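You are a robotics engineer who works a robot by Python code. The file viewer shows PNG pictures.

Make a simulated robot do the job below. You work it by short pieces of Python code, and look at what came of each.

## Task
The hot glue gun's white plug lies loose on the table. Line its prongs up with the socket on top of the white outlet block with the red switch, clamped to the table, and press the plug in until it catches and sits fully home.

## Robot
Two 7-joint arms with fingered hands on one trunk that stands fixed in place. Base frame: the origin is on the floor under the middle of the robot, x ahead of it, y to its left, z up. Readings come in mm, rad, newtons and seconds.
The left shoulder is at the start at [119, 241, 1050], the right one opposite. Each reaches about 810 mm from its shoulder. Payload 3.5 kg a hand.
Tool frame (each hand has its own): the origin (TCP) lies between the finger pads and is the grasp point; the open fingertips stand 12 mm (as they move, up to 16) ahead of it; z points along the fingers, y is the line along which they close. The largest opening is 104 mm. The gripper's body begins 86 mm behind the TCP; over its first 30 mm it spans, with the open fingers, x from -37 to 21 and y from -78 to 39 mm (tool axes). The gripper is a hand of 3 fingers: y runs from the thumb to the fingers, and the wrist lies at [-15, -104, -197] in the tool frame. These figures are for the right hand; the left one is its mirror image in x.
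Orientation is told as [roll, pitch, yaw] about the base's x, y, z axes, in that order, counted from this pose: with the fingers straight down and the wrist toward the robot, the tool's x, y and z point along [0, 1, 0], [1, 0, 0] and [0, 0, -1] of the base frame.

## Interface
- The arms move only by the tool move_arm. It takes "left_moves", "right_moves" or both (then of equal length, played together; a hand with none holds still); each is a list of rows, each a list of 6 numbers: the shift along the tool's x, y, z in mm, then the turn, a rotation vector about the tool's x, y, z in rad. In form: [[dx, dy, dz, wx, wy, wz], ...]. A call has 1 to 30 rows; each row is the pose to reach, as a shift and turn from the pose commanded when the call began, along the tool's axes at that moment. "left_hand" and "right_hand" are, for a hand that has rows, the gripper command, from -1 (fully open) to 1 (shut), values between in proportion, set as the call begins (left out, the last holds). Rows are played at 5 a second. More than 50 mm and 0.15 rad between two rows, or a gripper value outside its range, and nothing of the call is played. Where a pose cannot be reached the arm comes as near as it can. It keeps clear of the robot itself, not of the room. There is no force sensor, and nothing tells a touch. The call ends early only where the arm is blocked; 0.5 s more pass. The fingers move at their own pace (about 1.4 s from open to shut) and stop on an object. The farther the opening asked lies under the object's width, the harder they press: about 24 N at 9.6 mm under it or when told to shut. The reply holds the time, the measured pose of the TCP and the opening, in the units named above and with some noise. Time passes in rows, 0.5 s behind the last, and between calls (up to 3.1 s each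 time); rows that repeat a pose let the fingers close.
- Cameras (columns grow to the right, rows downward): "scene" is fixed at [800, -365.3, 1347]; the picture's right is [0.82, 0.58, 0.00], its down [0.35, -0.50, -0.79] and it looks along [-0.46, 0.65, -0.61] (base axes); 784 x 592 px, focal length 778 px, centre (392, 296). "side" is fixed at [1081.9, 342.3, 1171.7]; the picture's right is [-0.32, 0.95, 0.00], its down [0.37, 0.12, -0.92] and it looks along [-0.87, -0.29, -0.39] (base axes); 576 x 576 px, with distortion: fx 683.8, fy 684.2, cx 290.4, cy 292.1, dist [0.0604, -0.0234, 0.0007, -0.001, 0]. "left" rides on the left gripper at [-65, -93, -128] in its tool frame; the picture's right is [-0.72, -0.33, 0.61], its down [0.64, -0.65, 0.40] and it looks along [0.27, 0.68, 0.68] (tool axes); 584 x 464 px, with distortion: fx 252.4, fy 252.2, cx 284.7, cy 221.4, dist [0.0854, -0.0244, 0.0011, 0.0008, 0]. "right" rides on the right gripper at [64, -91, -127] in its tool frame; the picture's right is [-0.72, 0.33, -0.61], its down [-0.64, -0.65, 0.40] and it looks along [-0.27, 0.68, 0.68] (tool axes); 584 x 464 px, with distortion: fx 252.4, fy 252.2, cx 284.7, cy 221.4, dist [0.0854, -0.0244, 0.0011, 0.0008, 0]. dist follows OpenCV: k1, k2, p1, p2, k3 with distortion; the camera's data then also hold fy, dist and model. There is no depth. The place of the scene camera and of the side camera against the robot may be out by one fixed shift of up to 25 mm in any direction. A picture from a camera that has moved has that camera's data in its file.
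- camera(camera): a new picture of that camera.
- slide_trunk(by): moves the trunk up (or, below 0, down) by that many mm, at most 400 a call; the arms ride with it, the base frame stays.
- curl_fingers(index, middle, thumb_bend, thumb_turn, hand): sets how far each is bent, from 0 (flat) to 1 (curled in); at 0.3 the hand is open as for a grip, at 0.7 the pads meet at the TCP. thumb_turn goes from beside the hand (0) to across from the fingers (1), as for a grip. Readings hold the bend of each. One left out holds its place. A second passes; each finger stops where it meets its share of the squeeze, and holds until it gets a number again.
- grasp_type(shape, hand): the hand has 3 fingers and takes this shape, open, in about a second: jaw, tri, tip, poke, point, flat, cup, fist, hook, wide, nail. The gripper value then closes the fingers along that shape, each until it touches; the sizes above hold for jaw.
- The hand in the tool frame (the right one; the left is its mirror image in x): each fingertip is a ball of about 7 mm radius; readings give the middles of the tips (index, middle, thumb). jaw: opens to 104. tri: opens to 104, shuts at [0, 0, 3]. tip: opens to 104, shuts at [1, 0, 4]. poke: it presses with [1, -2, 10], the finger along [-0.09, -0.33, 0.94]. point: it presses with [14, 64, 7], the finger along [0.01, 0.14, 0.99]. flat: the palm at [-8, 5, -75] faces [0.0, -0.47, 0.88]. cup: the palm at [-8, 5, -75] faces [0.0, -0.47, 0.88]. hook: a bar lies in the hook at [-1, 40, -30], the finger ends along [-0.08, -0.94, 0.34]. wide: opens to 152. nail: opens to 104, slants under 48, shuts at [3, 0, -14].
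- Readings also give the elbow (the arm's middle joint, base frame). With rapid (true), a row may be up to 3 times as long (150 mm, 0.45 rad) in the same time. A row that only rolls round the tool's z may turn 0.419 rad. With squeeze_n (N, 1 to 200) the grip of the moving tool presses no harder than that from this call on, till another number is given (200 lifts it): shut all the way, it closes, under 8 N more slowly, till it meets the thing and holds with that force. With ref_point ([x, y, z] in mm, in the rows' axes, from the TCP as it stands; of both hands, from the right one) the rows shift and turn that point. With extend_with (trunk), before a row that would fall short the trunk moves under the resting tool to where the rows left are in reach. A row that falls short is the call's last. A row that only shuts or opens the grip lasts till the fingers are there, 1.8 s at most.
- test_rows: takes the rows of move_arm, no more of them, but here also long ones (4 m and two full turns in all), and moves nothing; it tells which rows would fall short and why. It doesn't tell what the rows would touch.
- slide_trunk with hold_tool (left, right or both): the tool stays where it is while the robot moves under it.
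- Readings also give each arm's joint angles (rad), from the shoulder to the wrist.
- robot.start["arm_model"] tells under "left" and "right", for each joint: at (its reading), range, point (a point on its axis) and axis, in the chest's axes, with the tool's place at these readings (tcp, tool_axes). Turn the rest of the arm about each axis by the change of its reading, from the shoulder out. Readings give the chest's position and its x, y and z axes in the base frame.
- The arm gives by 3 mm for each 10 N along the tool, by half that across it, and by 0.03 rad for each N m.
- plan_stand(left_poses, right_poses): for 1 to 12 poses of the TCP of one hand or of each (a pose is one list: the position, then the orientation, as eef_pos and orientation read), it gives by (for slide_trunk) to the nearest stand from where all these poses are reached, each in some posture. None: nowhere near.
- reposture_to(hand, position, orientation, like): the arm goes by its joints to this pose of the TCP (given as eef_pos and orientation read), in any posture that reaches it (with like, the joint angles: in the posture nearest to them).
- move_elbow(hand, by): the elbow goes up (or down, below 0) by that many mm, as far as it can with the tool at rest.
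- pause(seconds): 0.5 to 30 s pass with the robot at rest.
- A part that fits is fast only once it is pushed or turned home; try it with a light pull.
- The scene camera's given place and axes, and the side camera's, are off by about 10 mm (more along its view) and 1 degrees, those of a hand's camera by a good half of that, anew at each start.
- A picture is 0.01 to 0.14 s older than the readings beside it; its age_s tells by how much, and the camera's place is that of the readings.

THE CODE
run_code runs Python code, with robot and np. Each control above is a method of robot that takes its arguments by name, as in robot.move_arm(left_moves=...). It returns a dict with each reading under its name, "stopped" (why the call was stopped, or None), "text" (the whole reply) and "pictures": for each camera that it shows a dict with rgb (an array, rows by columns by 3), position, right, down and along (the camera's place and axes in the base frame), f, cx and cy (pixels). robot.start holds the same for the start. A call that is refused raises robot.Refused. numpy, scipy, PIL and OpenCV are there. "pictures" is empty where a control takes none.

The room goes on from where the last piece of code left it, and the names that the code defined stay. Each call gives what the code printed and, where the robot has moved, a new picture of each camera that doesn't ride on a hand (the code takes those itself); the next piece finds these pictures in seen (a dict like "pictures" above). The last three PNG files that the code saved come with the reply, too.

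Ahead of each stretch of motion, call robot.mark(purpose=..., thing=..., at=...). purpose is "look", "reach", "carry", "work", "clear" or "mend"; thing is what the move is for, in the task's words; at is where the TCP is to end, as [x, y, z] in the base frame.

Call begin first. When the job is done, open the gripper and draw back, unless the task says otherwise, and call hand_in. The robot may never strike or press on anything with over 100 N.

Request:
begin()

```text
The code runs in /workdir/runs/start0.
clock: 0.0
left_eef_pos: [447.7, 348.8, 1042.6]
left_orientation: [0.0, 0.001, 0.002]
left_opening: 103.8
left_shape: jaw
left_bend: [0.3, 0.3, 0.3, 0.97]
left_fingertips: [[-6.1, 57.7, 3.1], [11.4, 58.9, 3.4], [0.6, -58.4, 2.1]]
left_joint angles: [1.428, 1.157, -0.246, 2.189, 1.426, -2.009, 0.74]
left_elbow: [246.1, 513.5, 1020.9]
right_eef_pos: [439.3, -129.5, 1038.4]
right_orientation: [0.001, 0.001, 0.0]
right_opening: 103.7
right_shape: jaw
right_bend: [0.3, 0.3, 0.3, 0.97]
right_fingertips: [[6.4, 57.8, 3.2], [-11.3, 58.4, 4.3], [-0.3, -58.2, 2.1]]
right_joint angles: [2.122, 0.649, -1.091, 2.26, -1.655, 1.946, -1.618]
right_elbow: [361.0, -401.4, 1127.7]
trunk travel left (down, up): [-150.0, 604.0]
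chest position: [101.3, -0.2, 1055.2]
chest axes: [[0.9606, 0.0004, -0.2779], [-0.0004, 1.0, 0.0], [0.2779, 0.0001, 0.9606]]
at 0 s; pictures: scene, side
```

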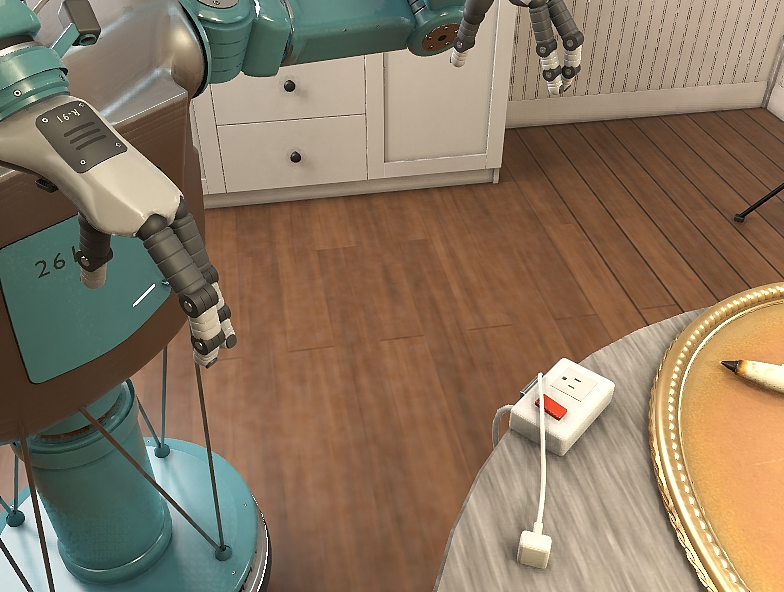

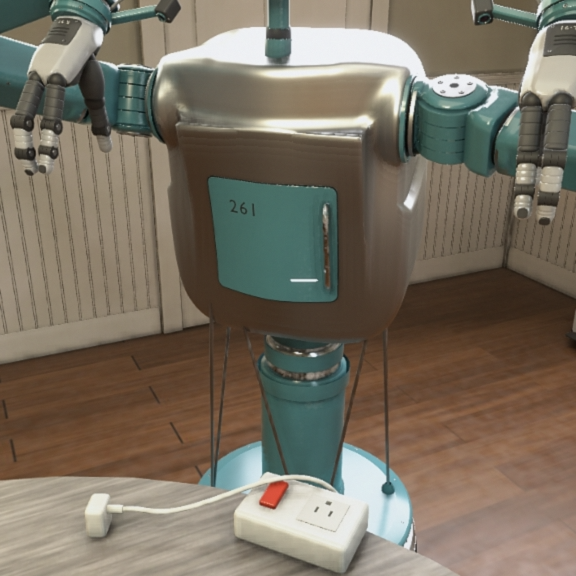

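```python
from PIL import Image
import cv2, json
print(robot.start.keys())
print(robot.start['pictures']['scene'].keys())
for k,v in robot.start['pictures'].items():
    print(k,{a:b for a,b in v.items() if a!='rgb'})
def save(p,name,box=None,s=1):
    im=Image.fromarray(np.asarray(p['rgb'] if isinstance(p,dict) else p).astype(np.uint8))
    if box: im=im.crop(box)
    if s!=1: im=im.resize((int(im.width*s),int(im.height*s)),Image.BICUBIC)
    im.save(name)
L0=robot.camera(camera='left'); R0=robot.camera(camera='right')
print(L0['text']); print(R0['text'])
L0=L0['pictures']['left']; R0=R0['pictures']['right']
print({a:b for a,b in L0.items() if a!='rgb'})
save(L0,'l.png',s=2); save(R0,'r.png',s=2)
S0=robot.start['pictures']['scene']; D0=robot.start['pictures']['side']
save(S0,'s.png',(460,330,660,590),4)
print(robot.start['arm_model'])
```

```text
dict_keys(['stopped', 'text', 'clock', 'left_eef_pos', 'left_orientation', 'left_opening', 'left_shape', 'left_bend', 'left_fingertips', 'left_joint angles', 'left_elbow', 'right_eef_pos', 'right_orientation', 'right_opening', 'right_shape', 'right_bend', 'right_fingertips', 'right_joint angles', 'right_elbow', 'trunk travel left (down, up)', 'chest position', 'chest axes', 'pictures', 'arm_model'])
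dict_keys(['position', 'right', 'down', 'along', 'f', 'cx', 'cy', 'age_s', 'rgb'])
scene {'position': array([ 800. , -365.3, 1347. ]), 'right': array([0.8177, 0.5756, 0.    ]), 'down': array([ 0.352 , -0.5001, -0.7912]), 'along': array([-0.4554,  0.647 , -0.6116]), 'f': 778.4, 'cx': 392.0, 'cy': 296.0, 'age_s': 0.026}
right {'position': array([ 347.1,  -64.5, 1164. ]), 'right': array([ 0.3257, -0.7196,  0.6134]), 'down': array([-0.6534, -0.6401, -0.4041]), 'along': array([ 0.6834, -0.2692, -0.6786]), 'f': 252.4, 'cx': 284.7, 'cy': 221.4, 'fy': 252.2, 'dist': array([ 0.0854, -0.0244,  0.0011,  0.0008,  0.    ]), 'model': 'radial', 'age_s': 0.04}
left {'position': array([ 357. ,  284. , 1170.5]), 'right': array([-0.3256, -0.7199, -0.6131]), 'down': array([-0.653 ,  0.6401, -0.4048]), 'along': array([ 0.6839,  0.2685, -0.6784]), 'f': 252.4, 'cx': 284.7, 'cy': 221.4, 'fy': 252.2, 'dist': array([ 0.0854, -0.0244,  0.0011,  0.0008,  0.    ]), 'model': 'radial', 'age_s': 0.015}
side {'position': array([1081.9,  342.3, 1171.7]), 'right': array([-0.3177,  0.9482,  0.    ]), 'down': array([ 0.3664,  0.1228, -0.9223]), 'along': array([-0.8745, -0.2931, -0.3864]), 'f': 683.8, 'cx': 290.4, 'cy': 292.1, 'fy': 684.2, 'dist': array([ 0.0604, -0.0234,  0.0007, -0.001 ,  0.    ]), 'model': 'radial', 'age_s': 0.038}
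taken
taken
{'position': array([ 357. ,  284. , 1170.5]), 'right': array([-0.3256, -0.7199, -0.6131]), 'down': array([-0.653 ,  0.6401, -0.4048]), 'along': array([ 0.6839,  0.2685, -0.6784]), 'f': 252.4, 'cx': 284.7, 'cy': 221.4, 'fy': 252.2, 'dist': array([ 0.0854, -0.0244,  0.0011,  0.0008,  0.    ]), 'model': 'radial', 'age_s': 0.015}
{'left': {'at': [1.42733, 1.15785, -0.24539, 2.18952, 1.42593, -2.00922, 0.74089], 'range': [[-1.15192, 2.96706], [-0.40143, 2.56563], [-2.56563, 2.56563], [0.03491, 2.51327], [-2.86234, 2.86234], [-2.00713, 2.00713], [-3.00197, 3.00197]], 'point': [[20.0, 173.5, 0.0], [20.0, 240.5, 0.0], [55.9, 323.4, -5.2], [150.1, 514.0, 9.4], [170.9, 479.4, 93.8], [182.7, 363.8, 243.3], [226.7, 363.8, 210.3]], 'axis': [[0.0, -1.0, 0.0], [0.143, 0.0, 0.9897], [-0.3972, -0.9159, 0.0574], [0.8446, -0.3893, -0.3675], [-0.0621, 0.6107, -0.7895], [-0.4043, -0.7385, -0.5395], [-0.7999, -0.0005, 0.6002]], 'slides': [False, False, False, False, False, False, False], 'tcp': [337.8, 348.7, 82.8], 'tool_axes': [[-0.001, 1.0, -0.0005], [0.9607, 0.0011, 0.2776], [0.2776, -0.0002, -0.9607]]}, 'right': {'at': [2.12197, 0.64839, -1.09048, 2.25985, -1.65405, 1.94534, -1.61809], 'range': [[-1.15192, 2.96706], [-0.40143, 2.56563], [-2.56563, 2.56563], [0.03491, 2.51327], [-2.86234, 2.86234], [-2.00713, 2.00713], [-3.00197, 3.00197]], 'point': [[20.0, -173.5, 0.0], [20.0, -240.5, 0.0], [81.4, -295.2, 37.8], [230.9, -402.4, 145.3], [226.2, -320.0, 189.5], [175.7, -144.1, 237.8], [219.7, -144.0, 204.8]], 'axis': [[0.0, -1.0, 0.0], [0.5237, 0.0, -0.8519], [0.679, -0.6039, 0.4174], [-0.7022, -0.3683, 0.6093], [-0.2664, 0.9296, 0.2549], [-0.5995, 0.0472, -0.7989], [0.7998, 0.0002, -0.6002]], 'slides': [False, False, False, False, False, False, False], 'tcp': [330.8, -128.9, 77.3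], 'tool_axes': [[-0.0002, 1.0, 0.0001], [0.9607, 0.0002, 0.2776], [0.2776, 0.0001, -0.9607]]}}
at 0 s; pictures: l.png, r.png, s.png
```

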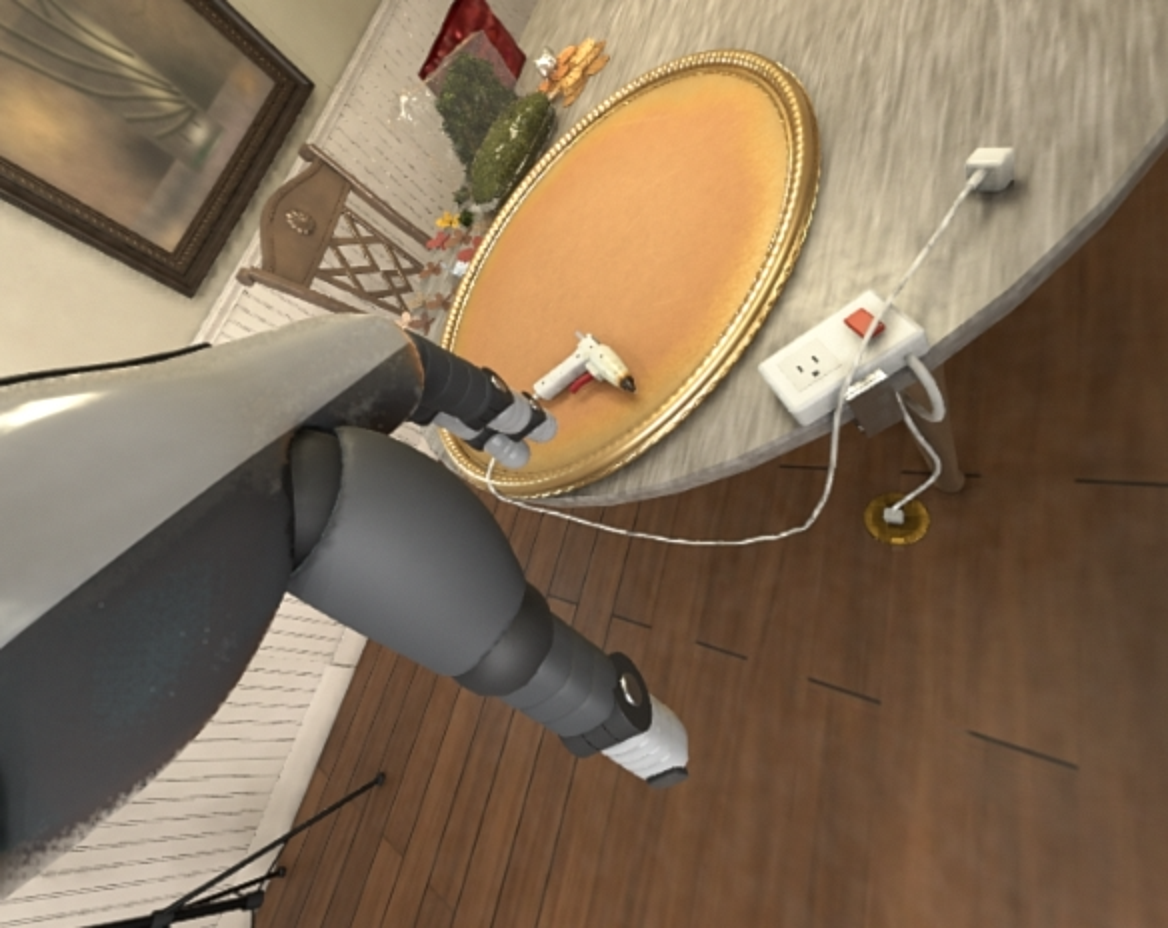

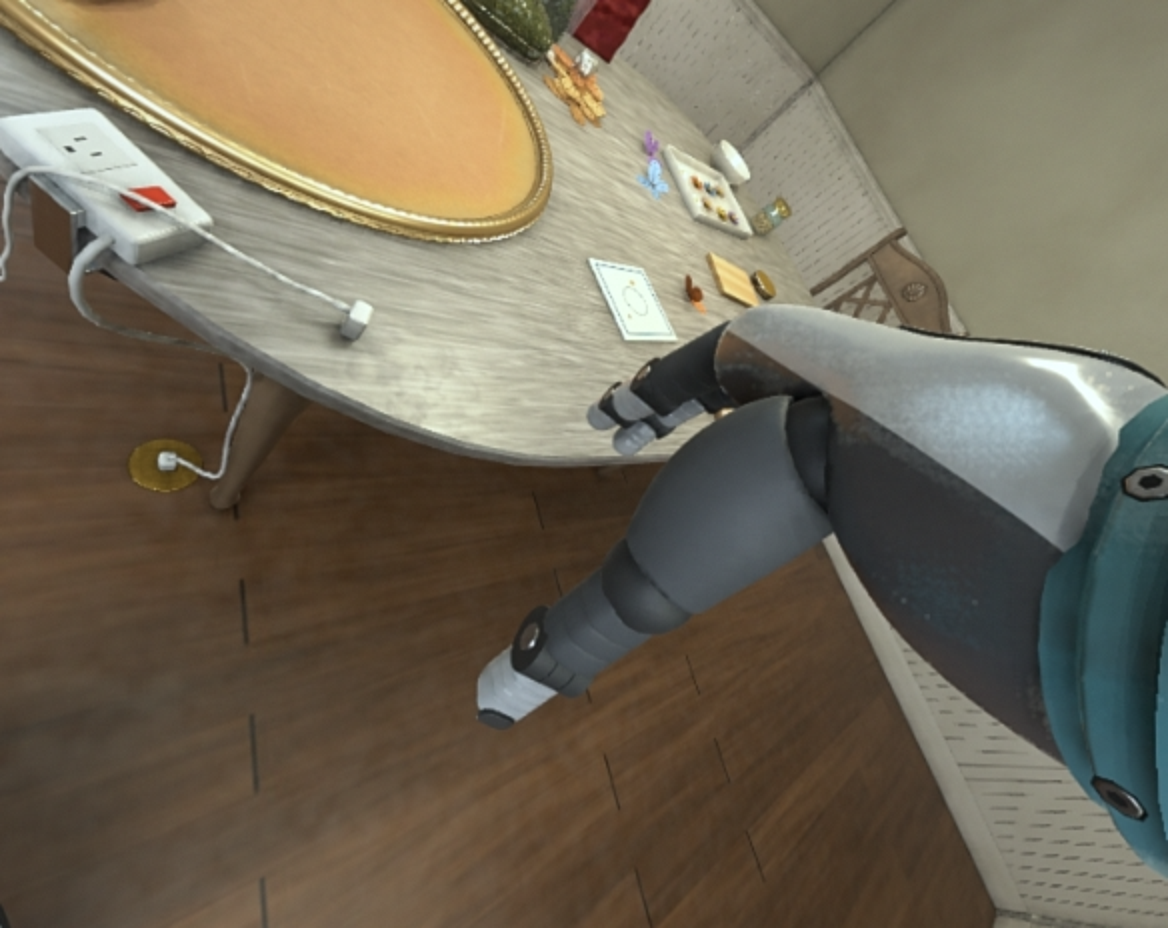

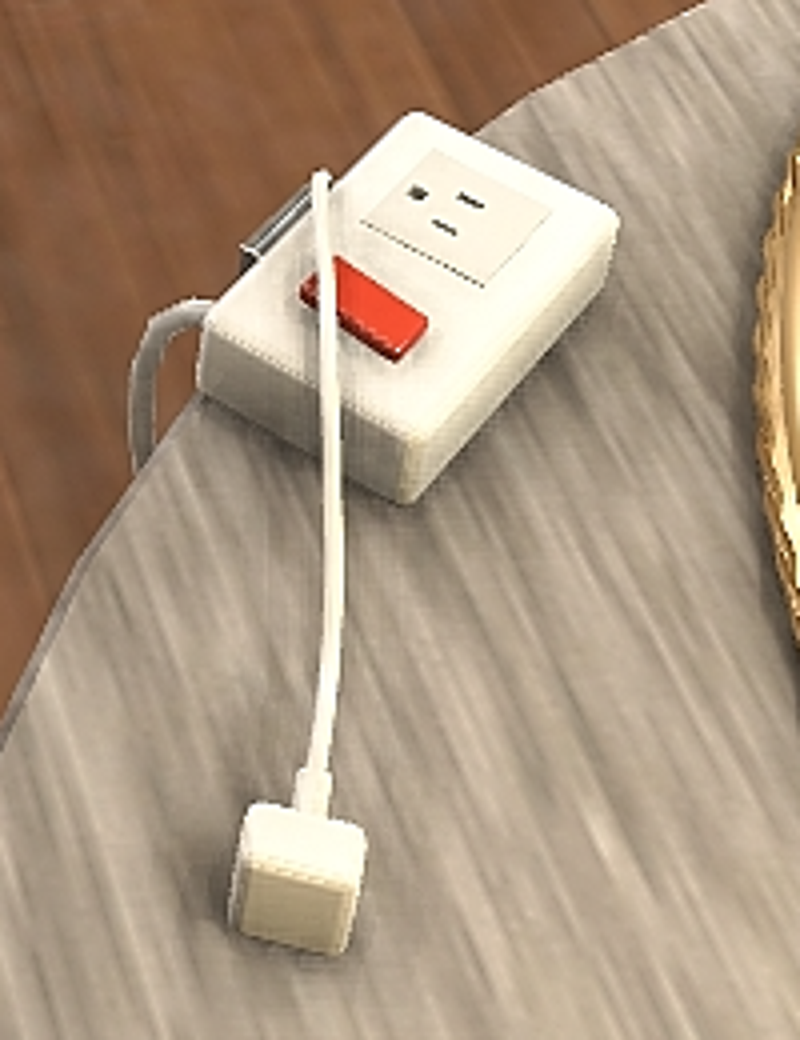

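```python
save(D0,'d1.png',(70,470,170,560),10)
save(D0,'d2.png',(220,460,390,576),7)
save(S0,'s.png',(500,510,570,585),12)
```

```text
at 0 s; pictures: d1.png, d2.png, s.png
```

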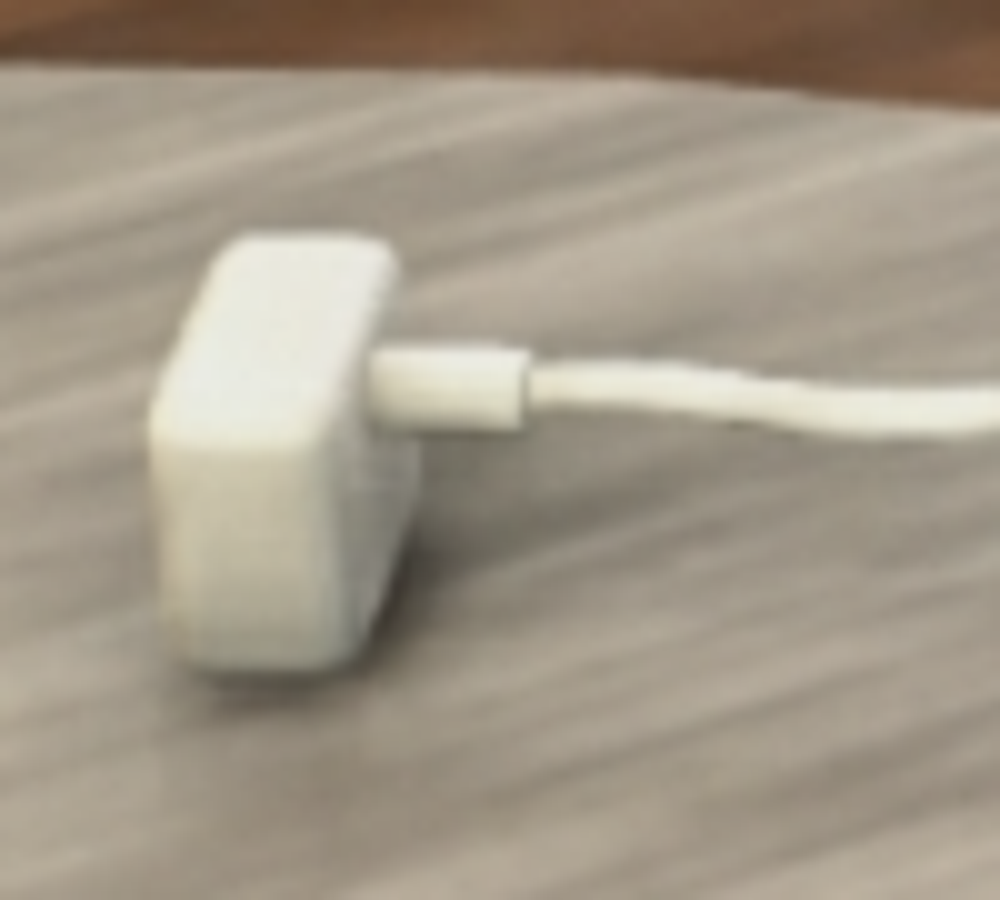

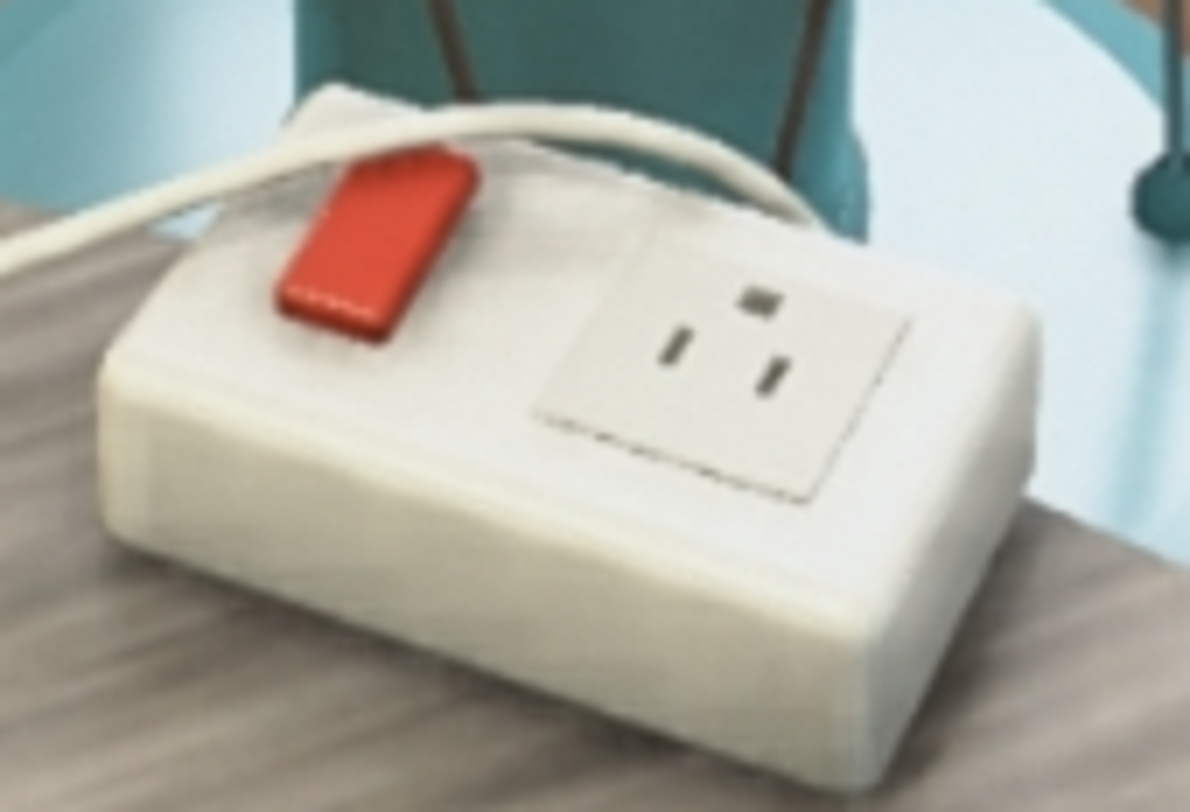

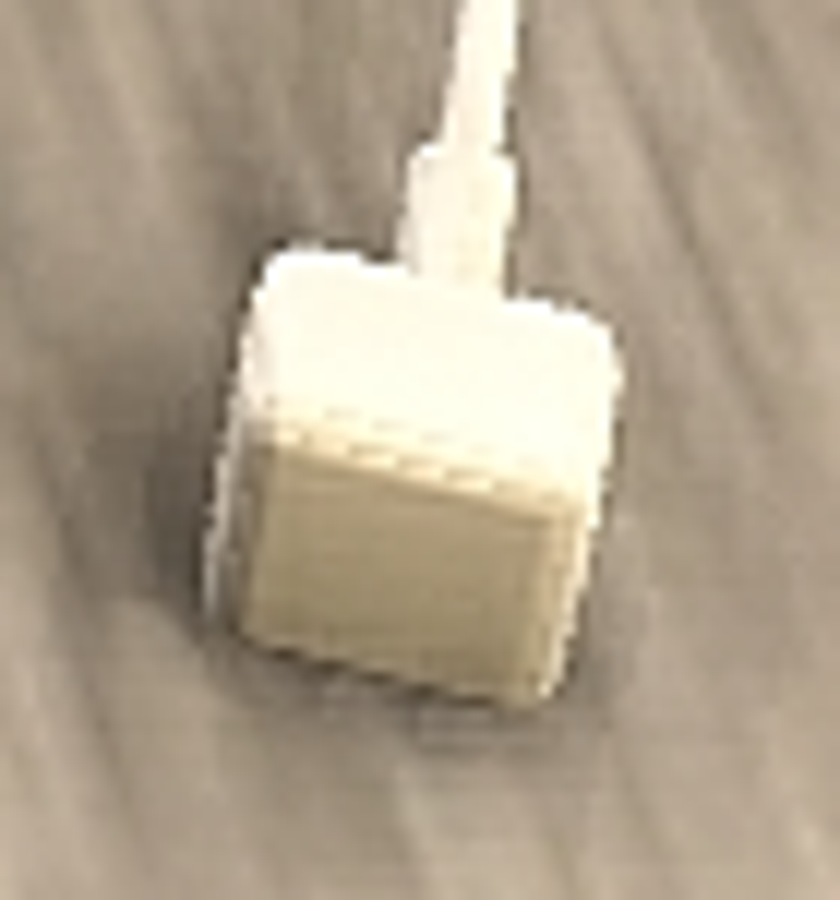

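```python
save(L0,'l.png',(370,50,530,230),6)
save(R0,'r.png',(0,40,210,190),6)
save(S0,'s.png',(505,350,625,460),9)
```

```text
at 0 s; pictures: l.png, r.png, s.png
```

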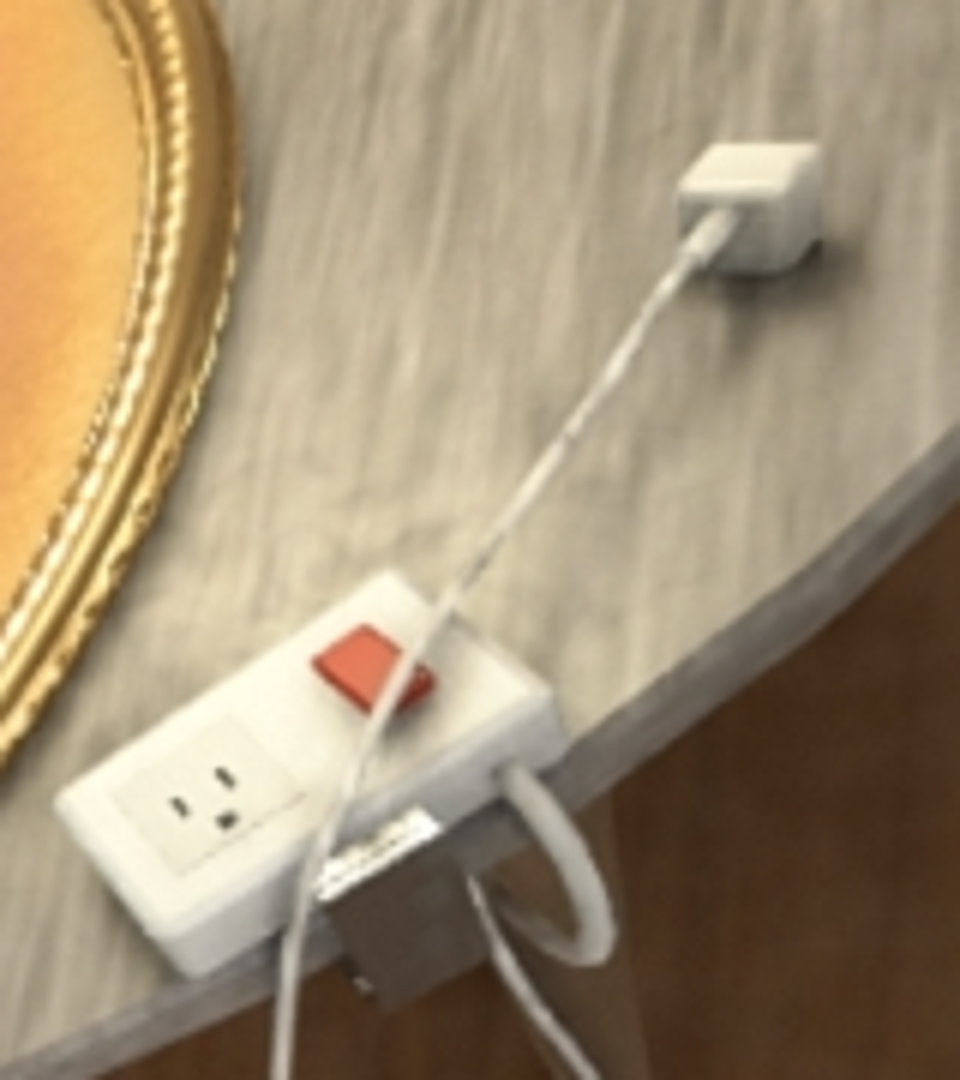

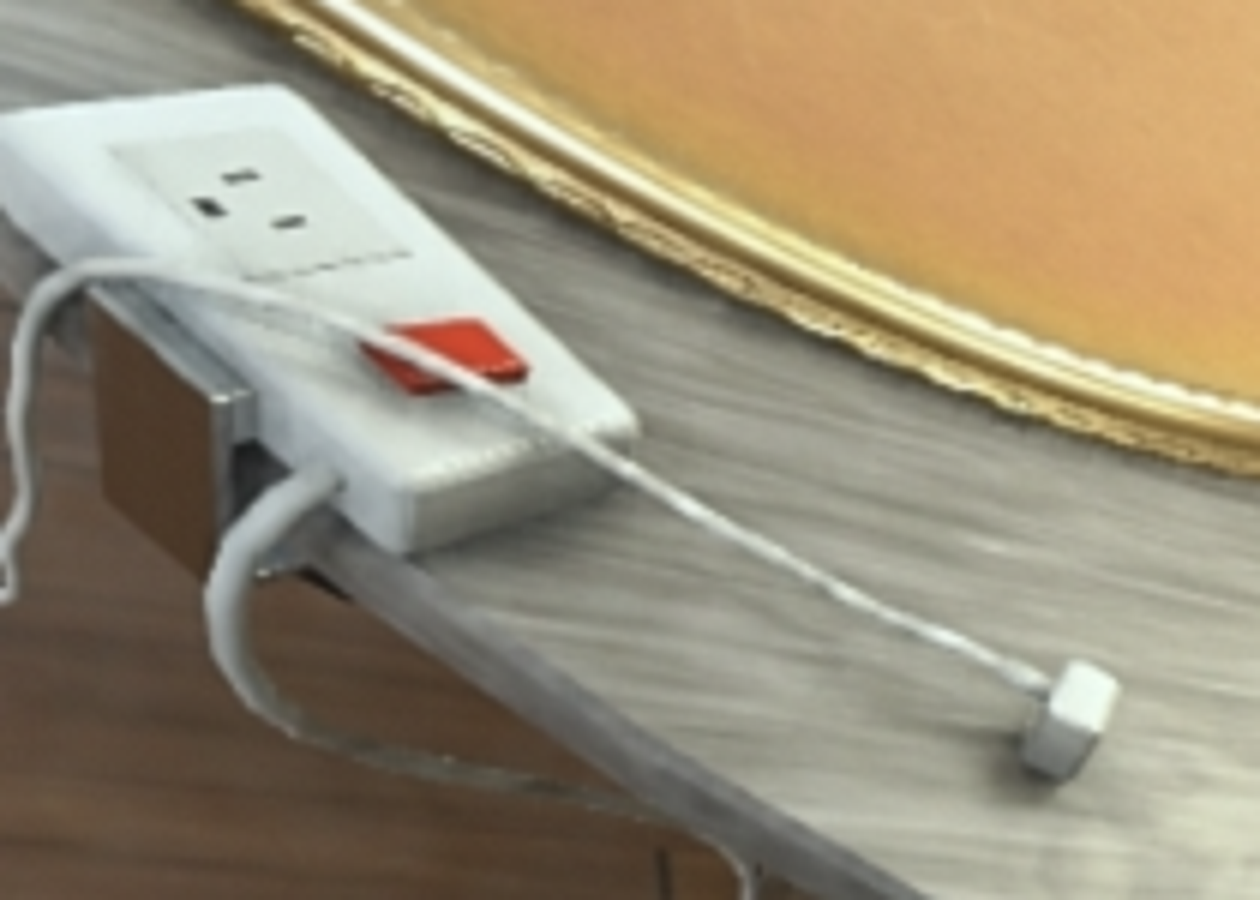

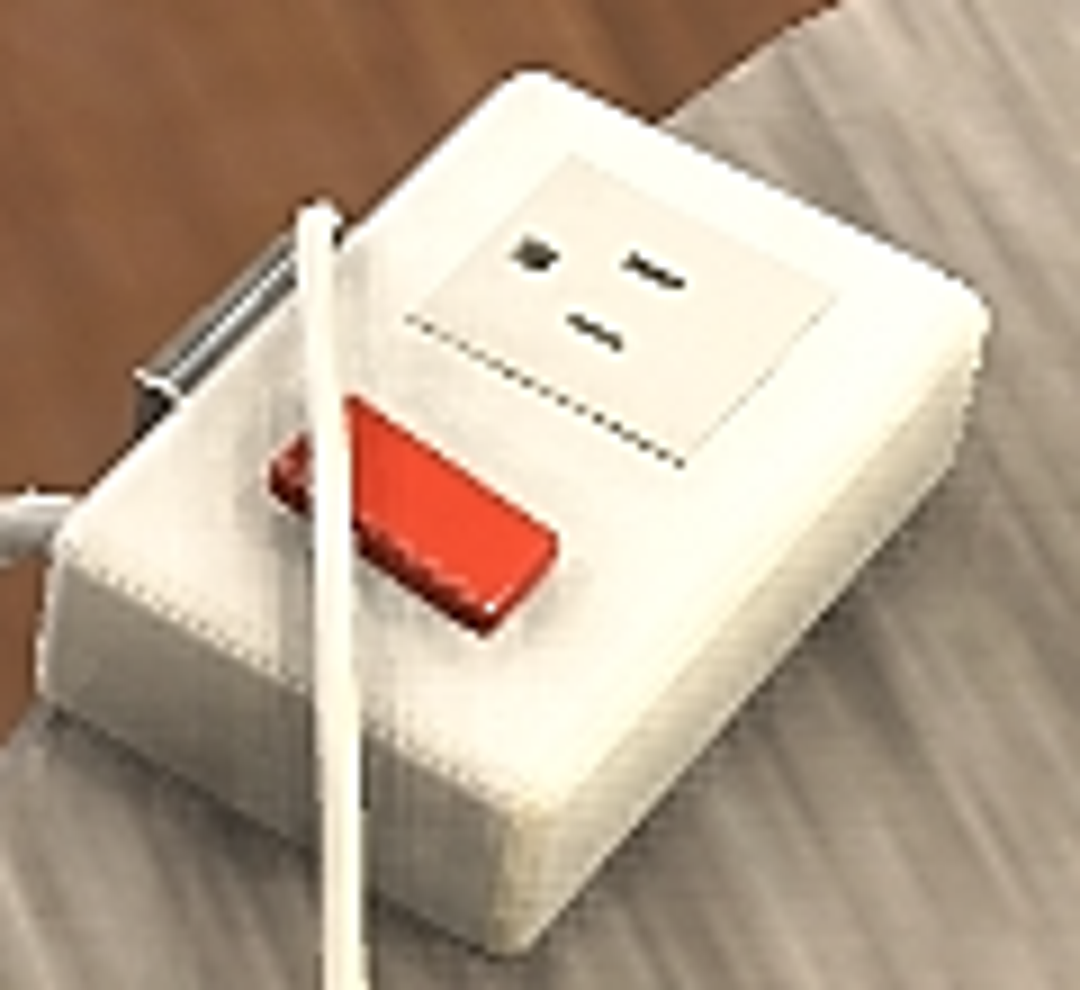

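```python
from scipy.spatial.transform import Rotation as Rot
from scipy.optimize import least_squares
np.set_printoptions(precision=2,suppress=True,linewidth=150)
def camR(c):
    R=np.array([c['right'],c['down'],c['along']],float)
    u,s,vt=np.linalg.svd(R); return u@vt
def proj(c,P,dp=np.zeros(3),dr=np.zeros(3)):
    P=np.atleast_2d(P).astype(float)
    R=Rot.from_rotvec(dr).as_matrix()@camR(c)
    q=(P-(np.array(c['position'])+dp))@R.T
    x=q[:,0]/q[:,2]; y=q[:,1]/q[:,2]
    if 'dist' in c:
        k1,k2,p1,p2,k3=c['dist']; r2=x*x+y*y
        f=1+k1*r2+k2*r2*r2+k3*r2**3
        x,y=x*f+2*p1*x*y+p2*(r2+2*x*x), y*f+p1*(r2+2*y*y)+2*p2*x*y
    return np.stack([c['f']*x+c['cx'],c.get('fy',c['f'])*y+c['cy']],1)
def ray(c,uv,dp=np.zeros(3),dr=np.zeros(3)):
    K=np.array([[c['f'],0,c['cx']],[0,c.get('fy',c['f']),c['cy']],[0,0,1]])
    n=cv2.undistortPointsIter(np.array(uv,float).reshape(1,1,2),K,np.array(c.get('dist',np.zeros(5)),float),None,None,(cv2.TERM_CRITERIA_COUNT,50,0)).ravel()
    R=Rot.from_rotvec(dr).as_matrix()@camR(c)
    d=R.T@np.array([n[0],n[1],1]); return np.array(c['position'])+dp,d/np.linalg.norm(d)
def tri(rs):
    A=sum(np.eye(3)-np.outer(d,d) for o,d in rs); b=sum((np.eye(3)-np.outer(d,d))@o for o,d in rs)
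    p=np.linalg.solve(A,b); return p,[np.linalg.norm(np.cross(p-o,d)) for o,d in rs]
def cr(x0,y0,s): return lambda X,Y:(x0+X/s,y0+Y/s)
s_=cr(505,350,9); d_=cr(220,460,7); l_=cr(370,50,6); r_=cr(0,40,6); s2=cr(500,510,12); d2=cr(70,470,10)
cams={'S':S0,'D':D0,'L':L0,'R':R0}
obs={'G':{'S':s_(535,254),'D':d_(760,301),'L':l_(227,821),'R':r_(209,207)},
'A':{'S':s_(655,272),'D':d_(773,376),'L':l_(179,806),'R':r_(240,177)},
'B':{'S':s_(596,333),'D':d_(677,346),'L':l_(225,776),'R':r_(288,222)},
'p1':{'S':s_(686,467),'D':d_(533,414),'L':l_(236,712),'R':r_(412,254)},
'p2':{'S':s_(838,297),'D':d_(808,503),'L':l_(112,792),'R':r_(292,127)},
'p3':{'S':s_(573,155),'D':d_(912,316),'L':l_(178,875),'R':r_(108,146)},
'p4':{'S':s_(405,316),'D':d_(648,238),'L':l_(305,795),'R':r_(243,279)},
'top':{'S':s2(430,370),'D':d2(278,335),'L':l_(752,167),'R':r_(1083,695)},
'sr':{'S':s2(465,160),'D':d2(528,388),'L':l_(697,255),'R':r_(1008,670)},
}
for k,o in obs.items():
    print(k,*tri([ray(cams[c],uv) for c,uv in o.items()]), tri([ray(cams[c],o[c]) for c in 'LR'])[0], tri([ray(cams[c],o[c]) for c in 'SD'])[0])
```

```text
G [616.96 217.73 781.35] [np.float64(9.371067645371806), np.float64(7.945564847048013), np.float64(2.5701955712878597), np.float64(5.325451685472609)] [620.34 215.1  781.16] [609.88 223.05 774.08]
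A [629.69 222.76 781.59] [np.float64(9.431008664128528), np.float64(7.957786286251942), np.float64(2.9166815099173506), np.float64(5.044873837322582)] [633.4  220.13 781.05] [622.66 228.24 774.24]
B [628.12 209.91 781.56] [np.float64(9.176258679788273), np.float64(8.28422529351959), np.float64(3.3411759045698983), np.float64(4.8888344258714955)] [631.03 206.86 782.2 ] [621.12 215.51 773.9 ]
p1 [644.37 196.04 780.87] [np.float64(8.491157784002604), np.float64(8.664397979746195), np.float64(3.859364679542736), np.float64(5.396911512867367)] [646.56 192.1  782.03] [638.29 202.31 773.59]
p2 [649.18 231.38 781.62] [np.float64(9.968636602137181), np.float64(8.434447760845515), np.float64(2.3535280470360282), np.float64(6.813269708230855)] [654.17 228.66 780.07] [641.48 237.66 773.43]
p3 [613.23 236.13 780.88] [np.float64(9.379488746138978), np.float64(7.772853896122067), np.float64(2.5347488419790927), np.float64(5.1780408419125905)] [616.5 233.6 780.7] [606.07 241.53 773.71]
p4 [608.57 200.95 780.3 ] [np.float64(9.10734486077243), np.float64(8.113603047006944), np.float64(3.171844100117506), np.float64(4.501726772347393)] [611.02 198.12 781.37] [601.67 206.03 772.96]
top [677.31  24.96 779.74] [np.float64(5.086252894507293), np.float64(10.211598718538262), np.float64(6.399892559184426), np.float64(4.538585185764366)] [675.62  21.09 785.91] [673.53  31.04 771.14]
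sr [670.83  44.99 774.3 ] [np.float64(6.061791992343995), np.float64(10.37502643207913), np.float64(6.095814245085179), np.float64(5.117624322224326)] [670.49  40.28 778.74] [666.87  51.67 766.09]
at 0 s; pictures: none, as the robot has not moved
```

```python
def toolR(o):
    R0_=np.array([[0,1,0],[1,0,0],[0,0,-1]],float).T
    return Rot.from_euler('xyz',o).as_matrix()@R0_
st=robot.start
def tips(r,h): return np.array(r[h+'_eef_pos'])+np.array(r[h+'_fingertips'])@toolR(r[h+'_orientation']).T
from PIL import ImageDraw
def ov(c,P,box,s,name=None,dp=np.zeros(3),dr=np.zeros(3),rad=None,lines=None,col=(255,0,0)):
    im=Image.fromarray(np.asarray(c['rgb']).astype(np.uint8)).crop(box); im=im.resize((int(im.width*s),int(im.height*s)),Image.BICUBIC)
    d=ImageDraw.Draw(im)
    if P is not None and len(P):
        uv=(proj(c,P,dp,dr)-np.array(box[:2]))*s
        for i,(u,v) in enumerate(uv):
            r=3 if rad is None else rad*s*c['f']/((np.atleast_2d(P)[i]-c['position'])@c['along'])
            d.ellipse([u-r,v-r,u+r,v+r],outline=col)
    if lines is not None:
        for Ls in lines:
            uv=(proj(c,Ls,dp,dr)-np.array(box[:2]))*s
            d.line([tuple(x) for x in uv],fill=col)
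    if name: im.save(name)
    return im
def hcat(ims,name):
    W=sum(i.width for i in ims);H=max(i.height for i in ims);o=Image.new('RGB',(W,H));x=0
    for i in ims:o.paste(i,(x,0));x+=i.width
    o.save(name)
T=np.vstack([tips(st,'left'),tips(st,'right')])
hcat([ov(S0,T,(60,230,260,380),4,rad=7),ov(S0,T,(440,10,600,110),4,rad=7)],'a.png')
hcat([ov(D0,T,(0,100,130,190),6,rad=7),ov(D0,T,(496,150,576,240),6,rad=7)],'b.png')
hcat([ov(R0,T[3:],(220,180,350,380),5,rad=7),ov(L0,T[:3],(230,190,360,400),5,rad=7)],'c.png')
```

```text
at 0 s; pictures: a.png, b.png, c.png
```

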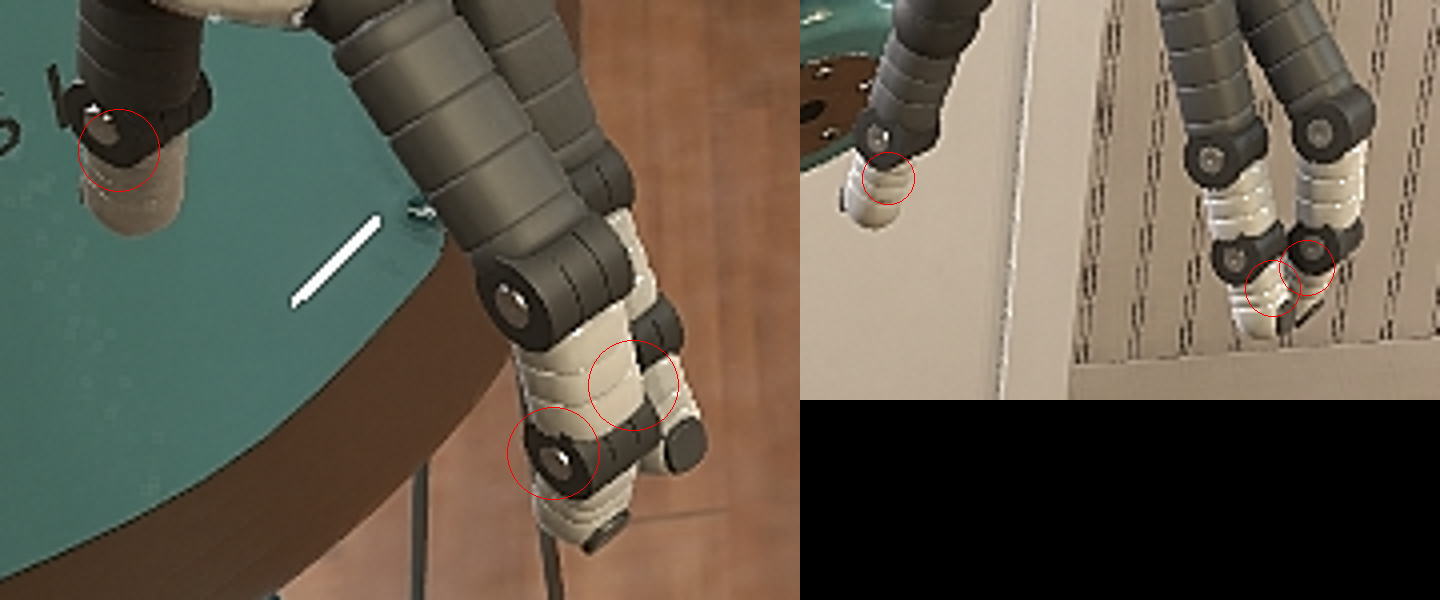

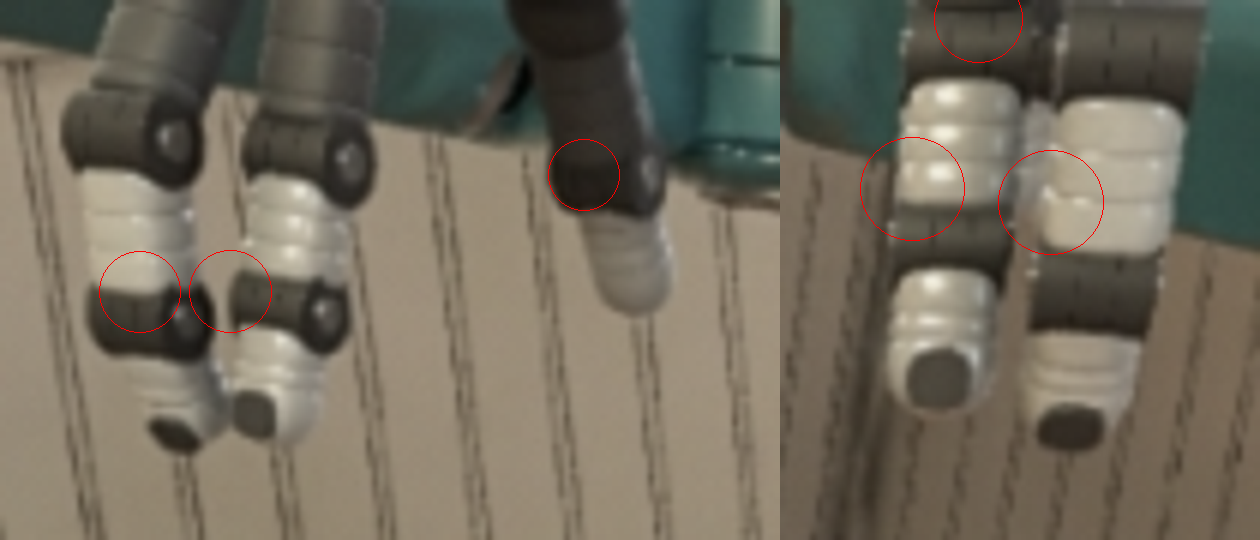

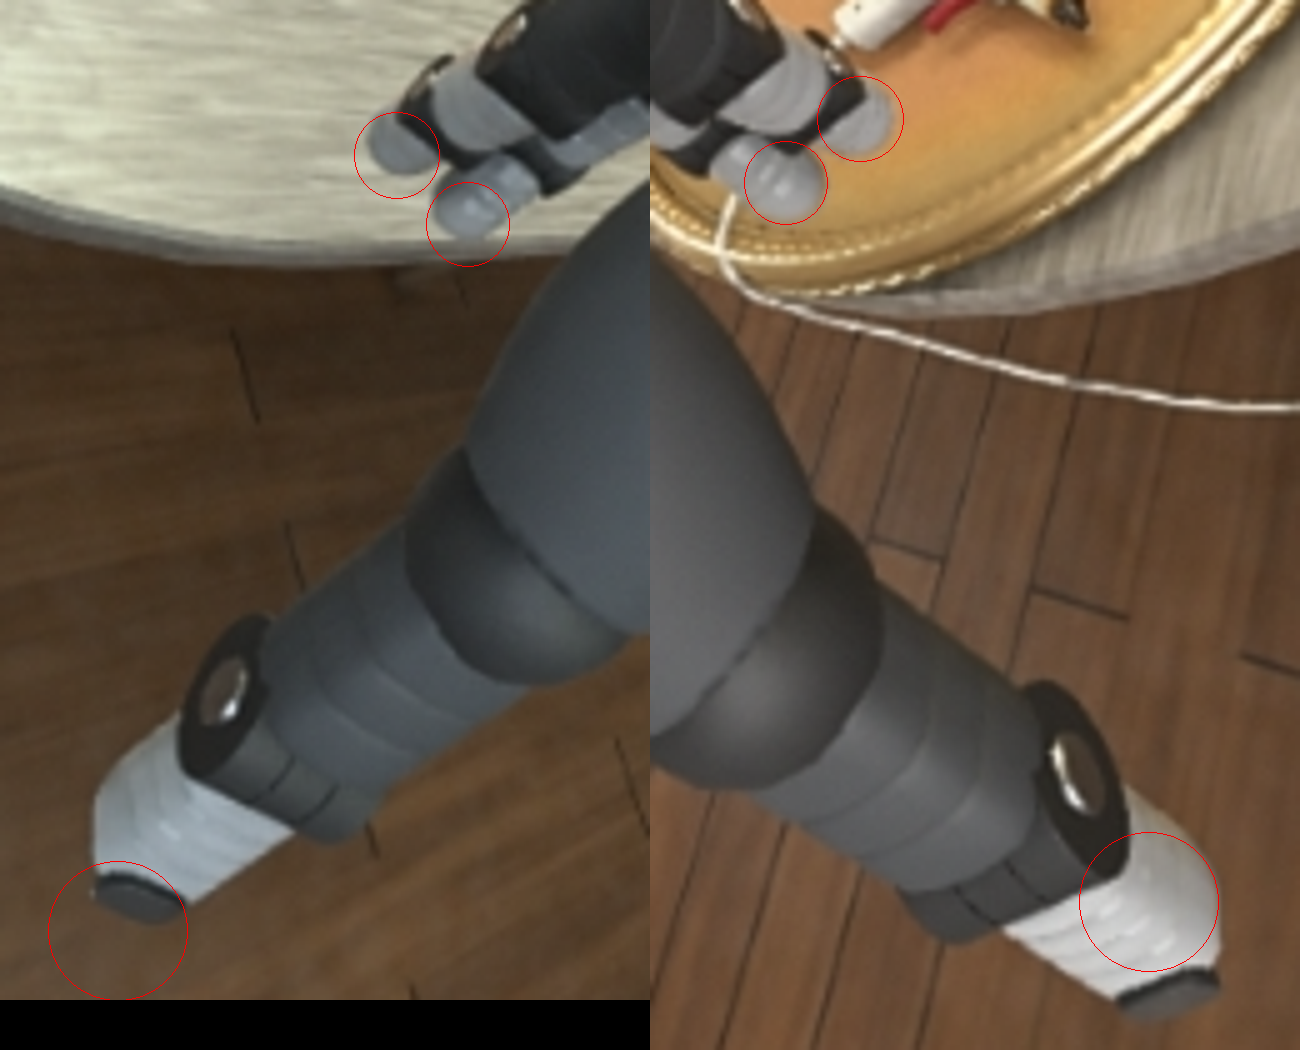

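```python
a=cr(60,230,4);b=cr(440,10,4);c=cr(0,100,6);d=cr(496,150,6);e=cr(220,180,5);f=cr(230,190,5)
known=[('S',T[5],a(133,195),2),('S',T[3],a(668,440),2),('S',T[4],a(575,510),2),
('S',T[2],b(71,203),1.5),('S',T[0],b(460,313),1.5),('S',T[1],b(498,300),1.5),
('D',T[5],c(636,280),1.5),('D',T[3],c(275,405),1.5),('D',T[4],c(185,412),1.5),('D',T[0],d(162,368),1.5),('D',T[1],d(295,402),1.5),
('R',T[3],e(405,138),1.2),('R',T[4],e(472,203),1.2),('R',T[5],e(155,840),4),
('L',T[0],f(208,118),1.2),('L',T[1],f(136,185),1.2),('L',T[2],f(510,930),4)]
obs['nozzle']={'S':(721.5,363),'L':(317,196)}
obs['floorplug']={'L':(446.5,258),'R':(83.5,230)}
obs['sw1']={'S':s_(488,606),'D':d_(283,293),'L':l_(367,627),'R':r_(524,364)}
obs['sw2']={'S':s_(556,540),'D':d_(383,320),'L':l_(314,660),'R':r_(480,320)}
names=list(obs); cn=list(cams)
sig={'S':(14,0.017),'D':(14,0.017),'L':(4,0.008),'R':(4,0.008)}
def res(x):
    r=[];D={c:(x[6*i:6*i+3],x[6*i+3:6*i+6]) for i,c in enumerate(cn)}
    for c in cn: r+=list(D[c][0]/sig[c][0])+list(D[c][1]/sig[c][1])
    for j,n in enumerate(names):
        P=x[24+3*j:27+3*j]
        for c,uv in obs[n].items(): r+=list((proj(cams[c],P,*D[c])[0]-uv)/(0.5 if n in 'GAB' else 0.9))
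    for c,P,uv,s in known: r+=list((proj(cams[c],P,*D[c])[0]-uv)/s)
    return np.array(r)
x0=np.concatenate([np.zeros(24)]+[tri([ray(cams[c],uv) for c,uv in obs[n].items()])[0] for n in names])
sol=least_squares(res,x0,loss='soft_l1',x_scale='jac'); x=sol.x
CAL={c:(x[6*i:6*i+3],x[6*i+3:6*i+6]) for i,c in enumerate(cn)}
for c in cn: print(c,CAL[c][0],np.degrees(CAL[c][1]))
cov=np.linalg.inv(sol.jac.T@sol.jac)
PT={n:x[24+3*j:27+3*j] for j,n in enumerate(names)}
for j,n in enumerate(names): print(n,PT[n],np.sqrt(np.diag(cov))[24+3*j:27+3*j],[ (proj(cams[c],PT[n],*CAL[c])[0]-uv).round(1).tolist() for c,uv in obs[n].items()])
print(res(x)[-2*len(known):].reshape(-1,2).T)
```

```text
S [-9.23 -3.04 11.  ] [ 0.31 -0.77 -0.23]
D [-1.54 -6.06 20.08] [-0.19 -0.09  0.75]
L [ 2.7  -0.09 -0.73] [ 0.33 -0.15  0.11]
R [-10.77  -0.28   3.13] [-0.71  0.15 -0.3 ]
G [610.53 217.58 792.93] [1.59 0.98 1.34] [[0.0, -0.0], [0.2, 0.1], [0.2, -0.3], [-0.0, -0.0]]
A [623.13 222.68 792.95] [1.61 1.   1.37] [[-0.0, -0.0], [0.1, 0.1], [0.3, -0.0], [0.1, -0.2]]
B [621.62 210.02 792.75] [1.6  1.   1.36] [[0.1, -0.1], [0.1, 0.0], [0.2, 0.2], [0.2, 0.0]]
p1 [638.14 196.49 791.84] [1.72 1.15 1.51] [[-0.4, 0.0], [-0.4, 0.1], [-0.9, -0.0], [-0.2, -0.1]]
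p2 [642.21 231.63 792.42] [1.76 1.19 1.57] [[0.3, -0.0], [-0.7, 0.0], [-0.3, -0.2], [-1.9, 0.2]]
p3 [606.74 235.9  792.67] [1.68 1.06 1.48] [[-0.3, -0.2], [-0.0, 0.2], [-0.1, -0.2], [0.1, -0.1]]
p4 [602.21 200.99 791.79] [1.68 1.12 1.44] [[0.1, -0.1], [0.7, -0.0], [0.6, 0.1], [0.7, 0.0]]
top [672.22  25.93 788.58] [1.76 1.3  1.6 ] [[0.0, -0.1], [0.0, -0.2], [-0.3, 0.3], [0.5, 0.5]]
sr [665.61  46.22 783.56] [1.76 1.28 1.64] [[-0.1, 0.6], [0.0, -0.5], [-0.4, 0.4], [-0.0, -0.2]]
nozzle [737.64 345.5  783.86] [1.97 2.25 2.64] [[-0.1, 0.1], [-0.3, -0.1]]
floorplug [738.33 196.92  66.84] [ 8.55  4.33 21.44] [[0.1, 0.2], [0.1, -0.2]]
sw1 [630.47 161.74 794.73] [1.68 1.13 1.49] [[0.3, 0.4], [0.2, -0.4], [-0.2, -0.1], [-0.2, 0.4]]
sw2 [632.2  175.06 795.17] [1.68 1.14 1.47] [[0.1, -0.0], [-0.4, 0.1], [0.0, -0.1], [-0.6, 0.0]]
[[ 0.26 -1.47  0.45  0.9   0.03 -0.75 -1.32  0.1   0.12 -0.39  0.1  -0.04  0.19 -0.16  0.13 -0.47 -0.42]
 [ 0.53 -0.35 -0.41  0.16  0.54 -0.72  0.27  0.51 -0.48  0.65 -1.24 -0.03  0.28  0.07  0.45 -0.01 -0.38]]
at 0 s; pictures: none, as the robot has not moved
```

```python
def T3(o): return tri([ray(cams[c],uv,*CAL[c]) for c,uv in o.items()])
print('block foot', T3({'S':s_(512,952),'D':d_(112,538)}))
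print('block foot2', T3({'S':s_(45,695),'L':l_(568,748),'R':r_(400,553)}))
def boxlines(c,yaw,sz,R=None):
    if R is None: R=Rot.from_euler('z',yaw).as_matrix()
    h=np.array(sz)/2; L=[]
    for ax in range(3):
        o=[i for i in range(3) if i!=ax]
        for s1 in(-1,1):
            for s2_ in(-1,1):
                p=np.zeros((2,3));p[:,ax]=[-h[ax],h[ax]];p[:,o[0]]=s1*h[o[0]];p[:,o[1]]=s2_*h[o[1]]
                L.append(p@R.T+c)
    return L
def rbox(sz,r,n=5):
    h=np.array(sz)/2-r
    dirs=[]
    for th in np.linspace(0,np.pi/2,n):
        for ph in np.linspace(0,np.pi/2,n): dirs.append([np.sin(th)*np.cos(ph),np.sin(th)*np.sin(ph),np.cos(th)])
    dirs=np.array(dirs);P=[]
    for sx in(-1,1):
        for sy in(-1,1):
            for sz_ in(-1,1): P.append((h+r*dirs)*[sx,sy,sz_])
    return np.vstack(P)
from scipy.spatial import ConvexHull
def sdist(uv,pts):
    eq=ConvexHull(uv).equations
    return (np.array(pts)@eq[:,:2].T+eq[:,2]).max(1)
sil={'S':[s2(*p) for p in [(305,246),(360,256),(560,303),(612,325),(622,370),(597,520),(575,620),(550,695),(520,708),(400,682),(260,646),(208,610),(207,540),(230,400),(255,290),(272,258)]],
'D':[d2(*p) for p in [(250,233),(350,232),(392,248),(403,290),(420,470),(400,560),(365,645),(330,671),(260,671),(200,667),(165,640),(156,540),(150,430),(170,360),(215,262)]],
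'L':[l_(*p) for p in [(720,142),(810,141),(823,160),(822,230),(800,258),(775,273),(730,272),(678,195),(695,166)]],
'R':[r_(*p) for p in [(1075,660),(1105,672),(1120,692),(1100,735),(1075,775),(1055,781),(1025,762),(1022,745),(1058,675)]]}
def resb(p):
    R=Rot.from_rotvec([p[7],p[8],0]).as_matrix()@Rot.from_euler('z',p[3]).as_matrix()
    P=rbox(p[4:7],p[9])@R.T+p[:3]
    r=[]
    for i,c in enumerate('SDLR'):
        r+=list(sdist(proj(cams[c],P,*CAL[c])+p[10+2*i:12+2*i],sil[c])/0.4)
    return np.array(r+list(p[10:]/0.4)+[p[7]/0.05,p[8]/0.05,(p[9]-3)/1])
p0=np.array([672,26,776,0.3,26,17,27,0,0,3]+[0]*8,float)
sb=least_squares(resb,p0); pb=sb.x; print(pb,np.degrees(pb[[3,7,8]]),sb.cost)
Ls=boxlines(pb[:3],pb[3],pb[4:7])
hcat([ov(S0,None,(505,515,565,580),9,dp=CAL['S'][0],dr=CAL['S'][1],lines=Ls),ov(D0,None,(70,480,140,550),9,dp=CAL['D'][0],dr=CAL['D'][1],lines=Ls)],'a.png')
u=PT['A']-PT['B'];print(np.linalg.norm(u),np.degrees(np.arctan2(u[1],u[0])), PT['G']-(PT['A']+PT['B'])/2)
for k1,k2 in [('p4','p1'),('p3','p2'),('p1','p2'),('p4','p3')]:
    u=PT[k2]-PT[k1];print(np.linalg.norm(u),np.degrees(np.arctan2(u[1],u[0])))
print(np.mean([PT['p%d'%i] for i in (1,2,3,4)],0))
```

```text
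block foot (array([645.51, 144.74, 764.31]), [np.float64(0.32037131390650414), np.float64(0.32037131390656315)])
block foot2 (array([585.78, 149.95, 763.95]), [np.float64(0.1829135382237142), np.float64(0.2331272244736693), np.float64(0.3401464121053835)])
[672.42  25.98 775.94   0.31  25.95  16.92  29.71  -0.    -0.01   3.82  -0.13   0.1   -0.19  -0.16  -0.22   0.06  -0.36  -0.04] [17.86 -0.12 -0.62] 8.596512773723655
12.74803730116301 83.17517946173541 [-11.84   1.23   0.08]
36.20964489507159 -7.144826954203729
35.728833504739725 -6.859756690077838
35.38388443078951 83.39735644641034
35.21130739711939 82.61536157522082
[622.33 216.25 792.18]
at 0 s; pictures: a.png
```

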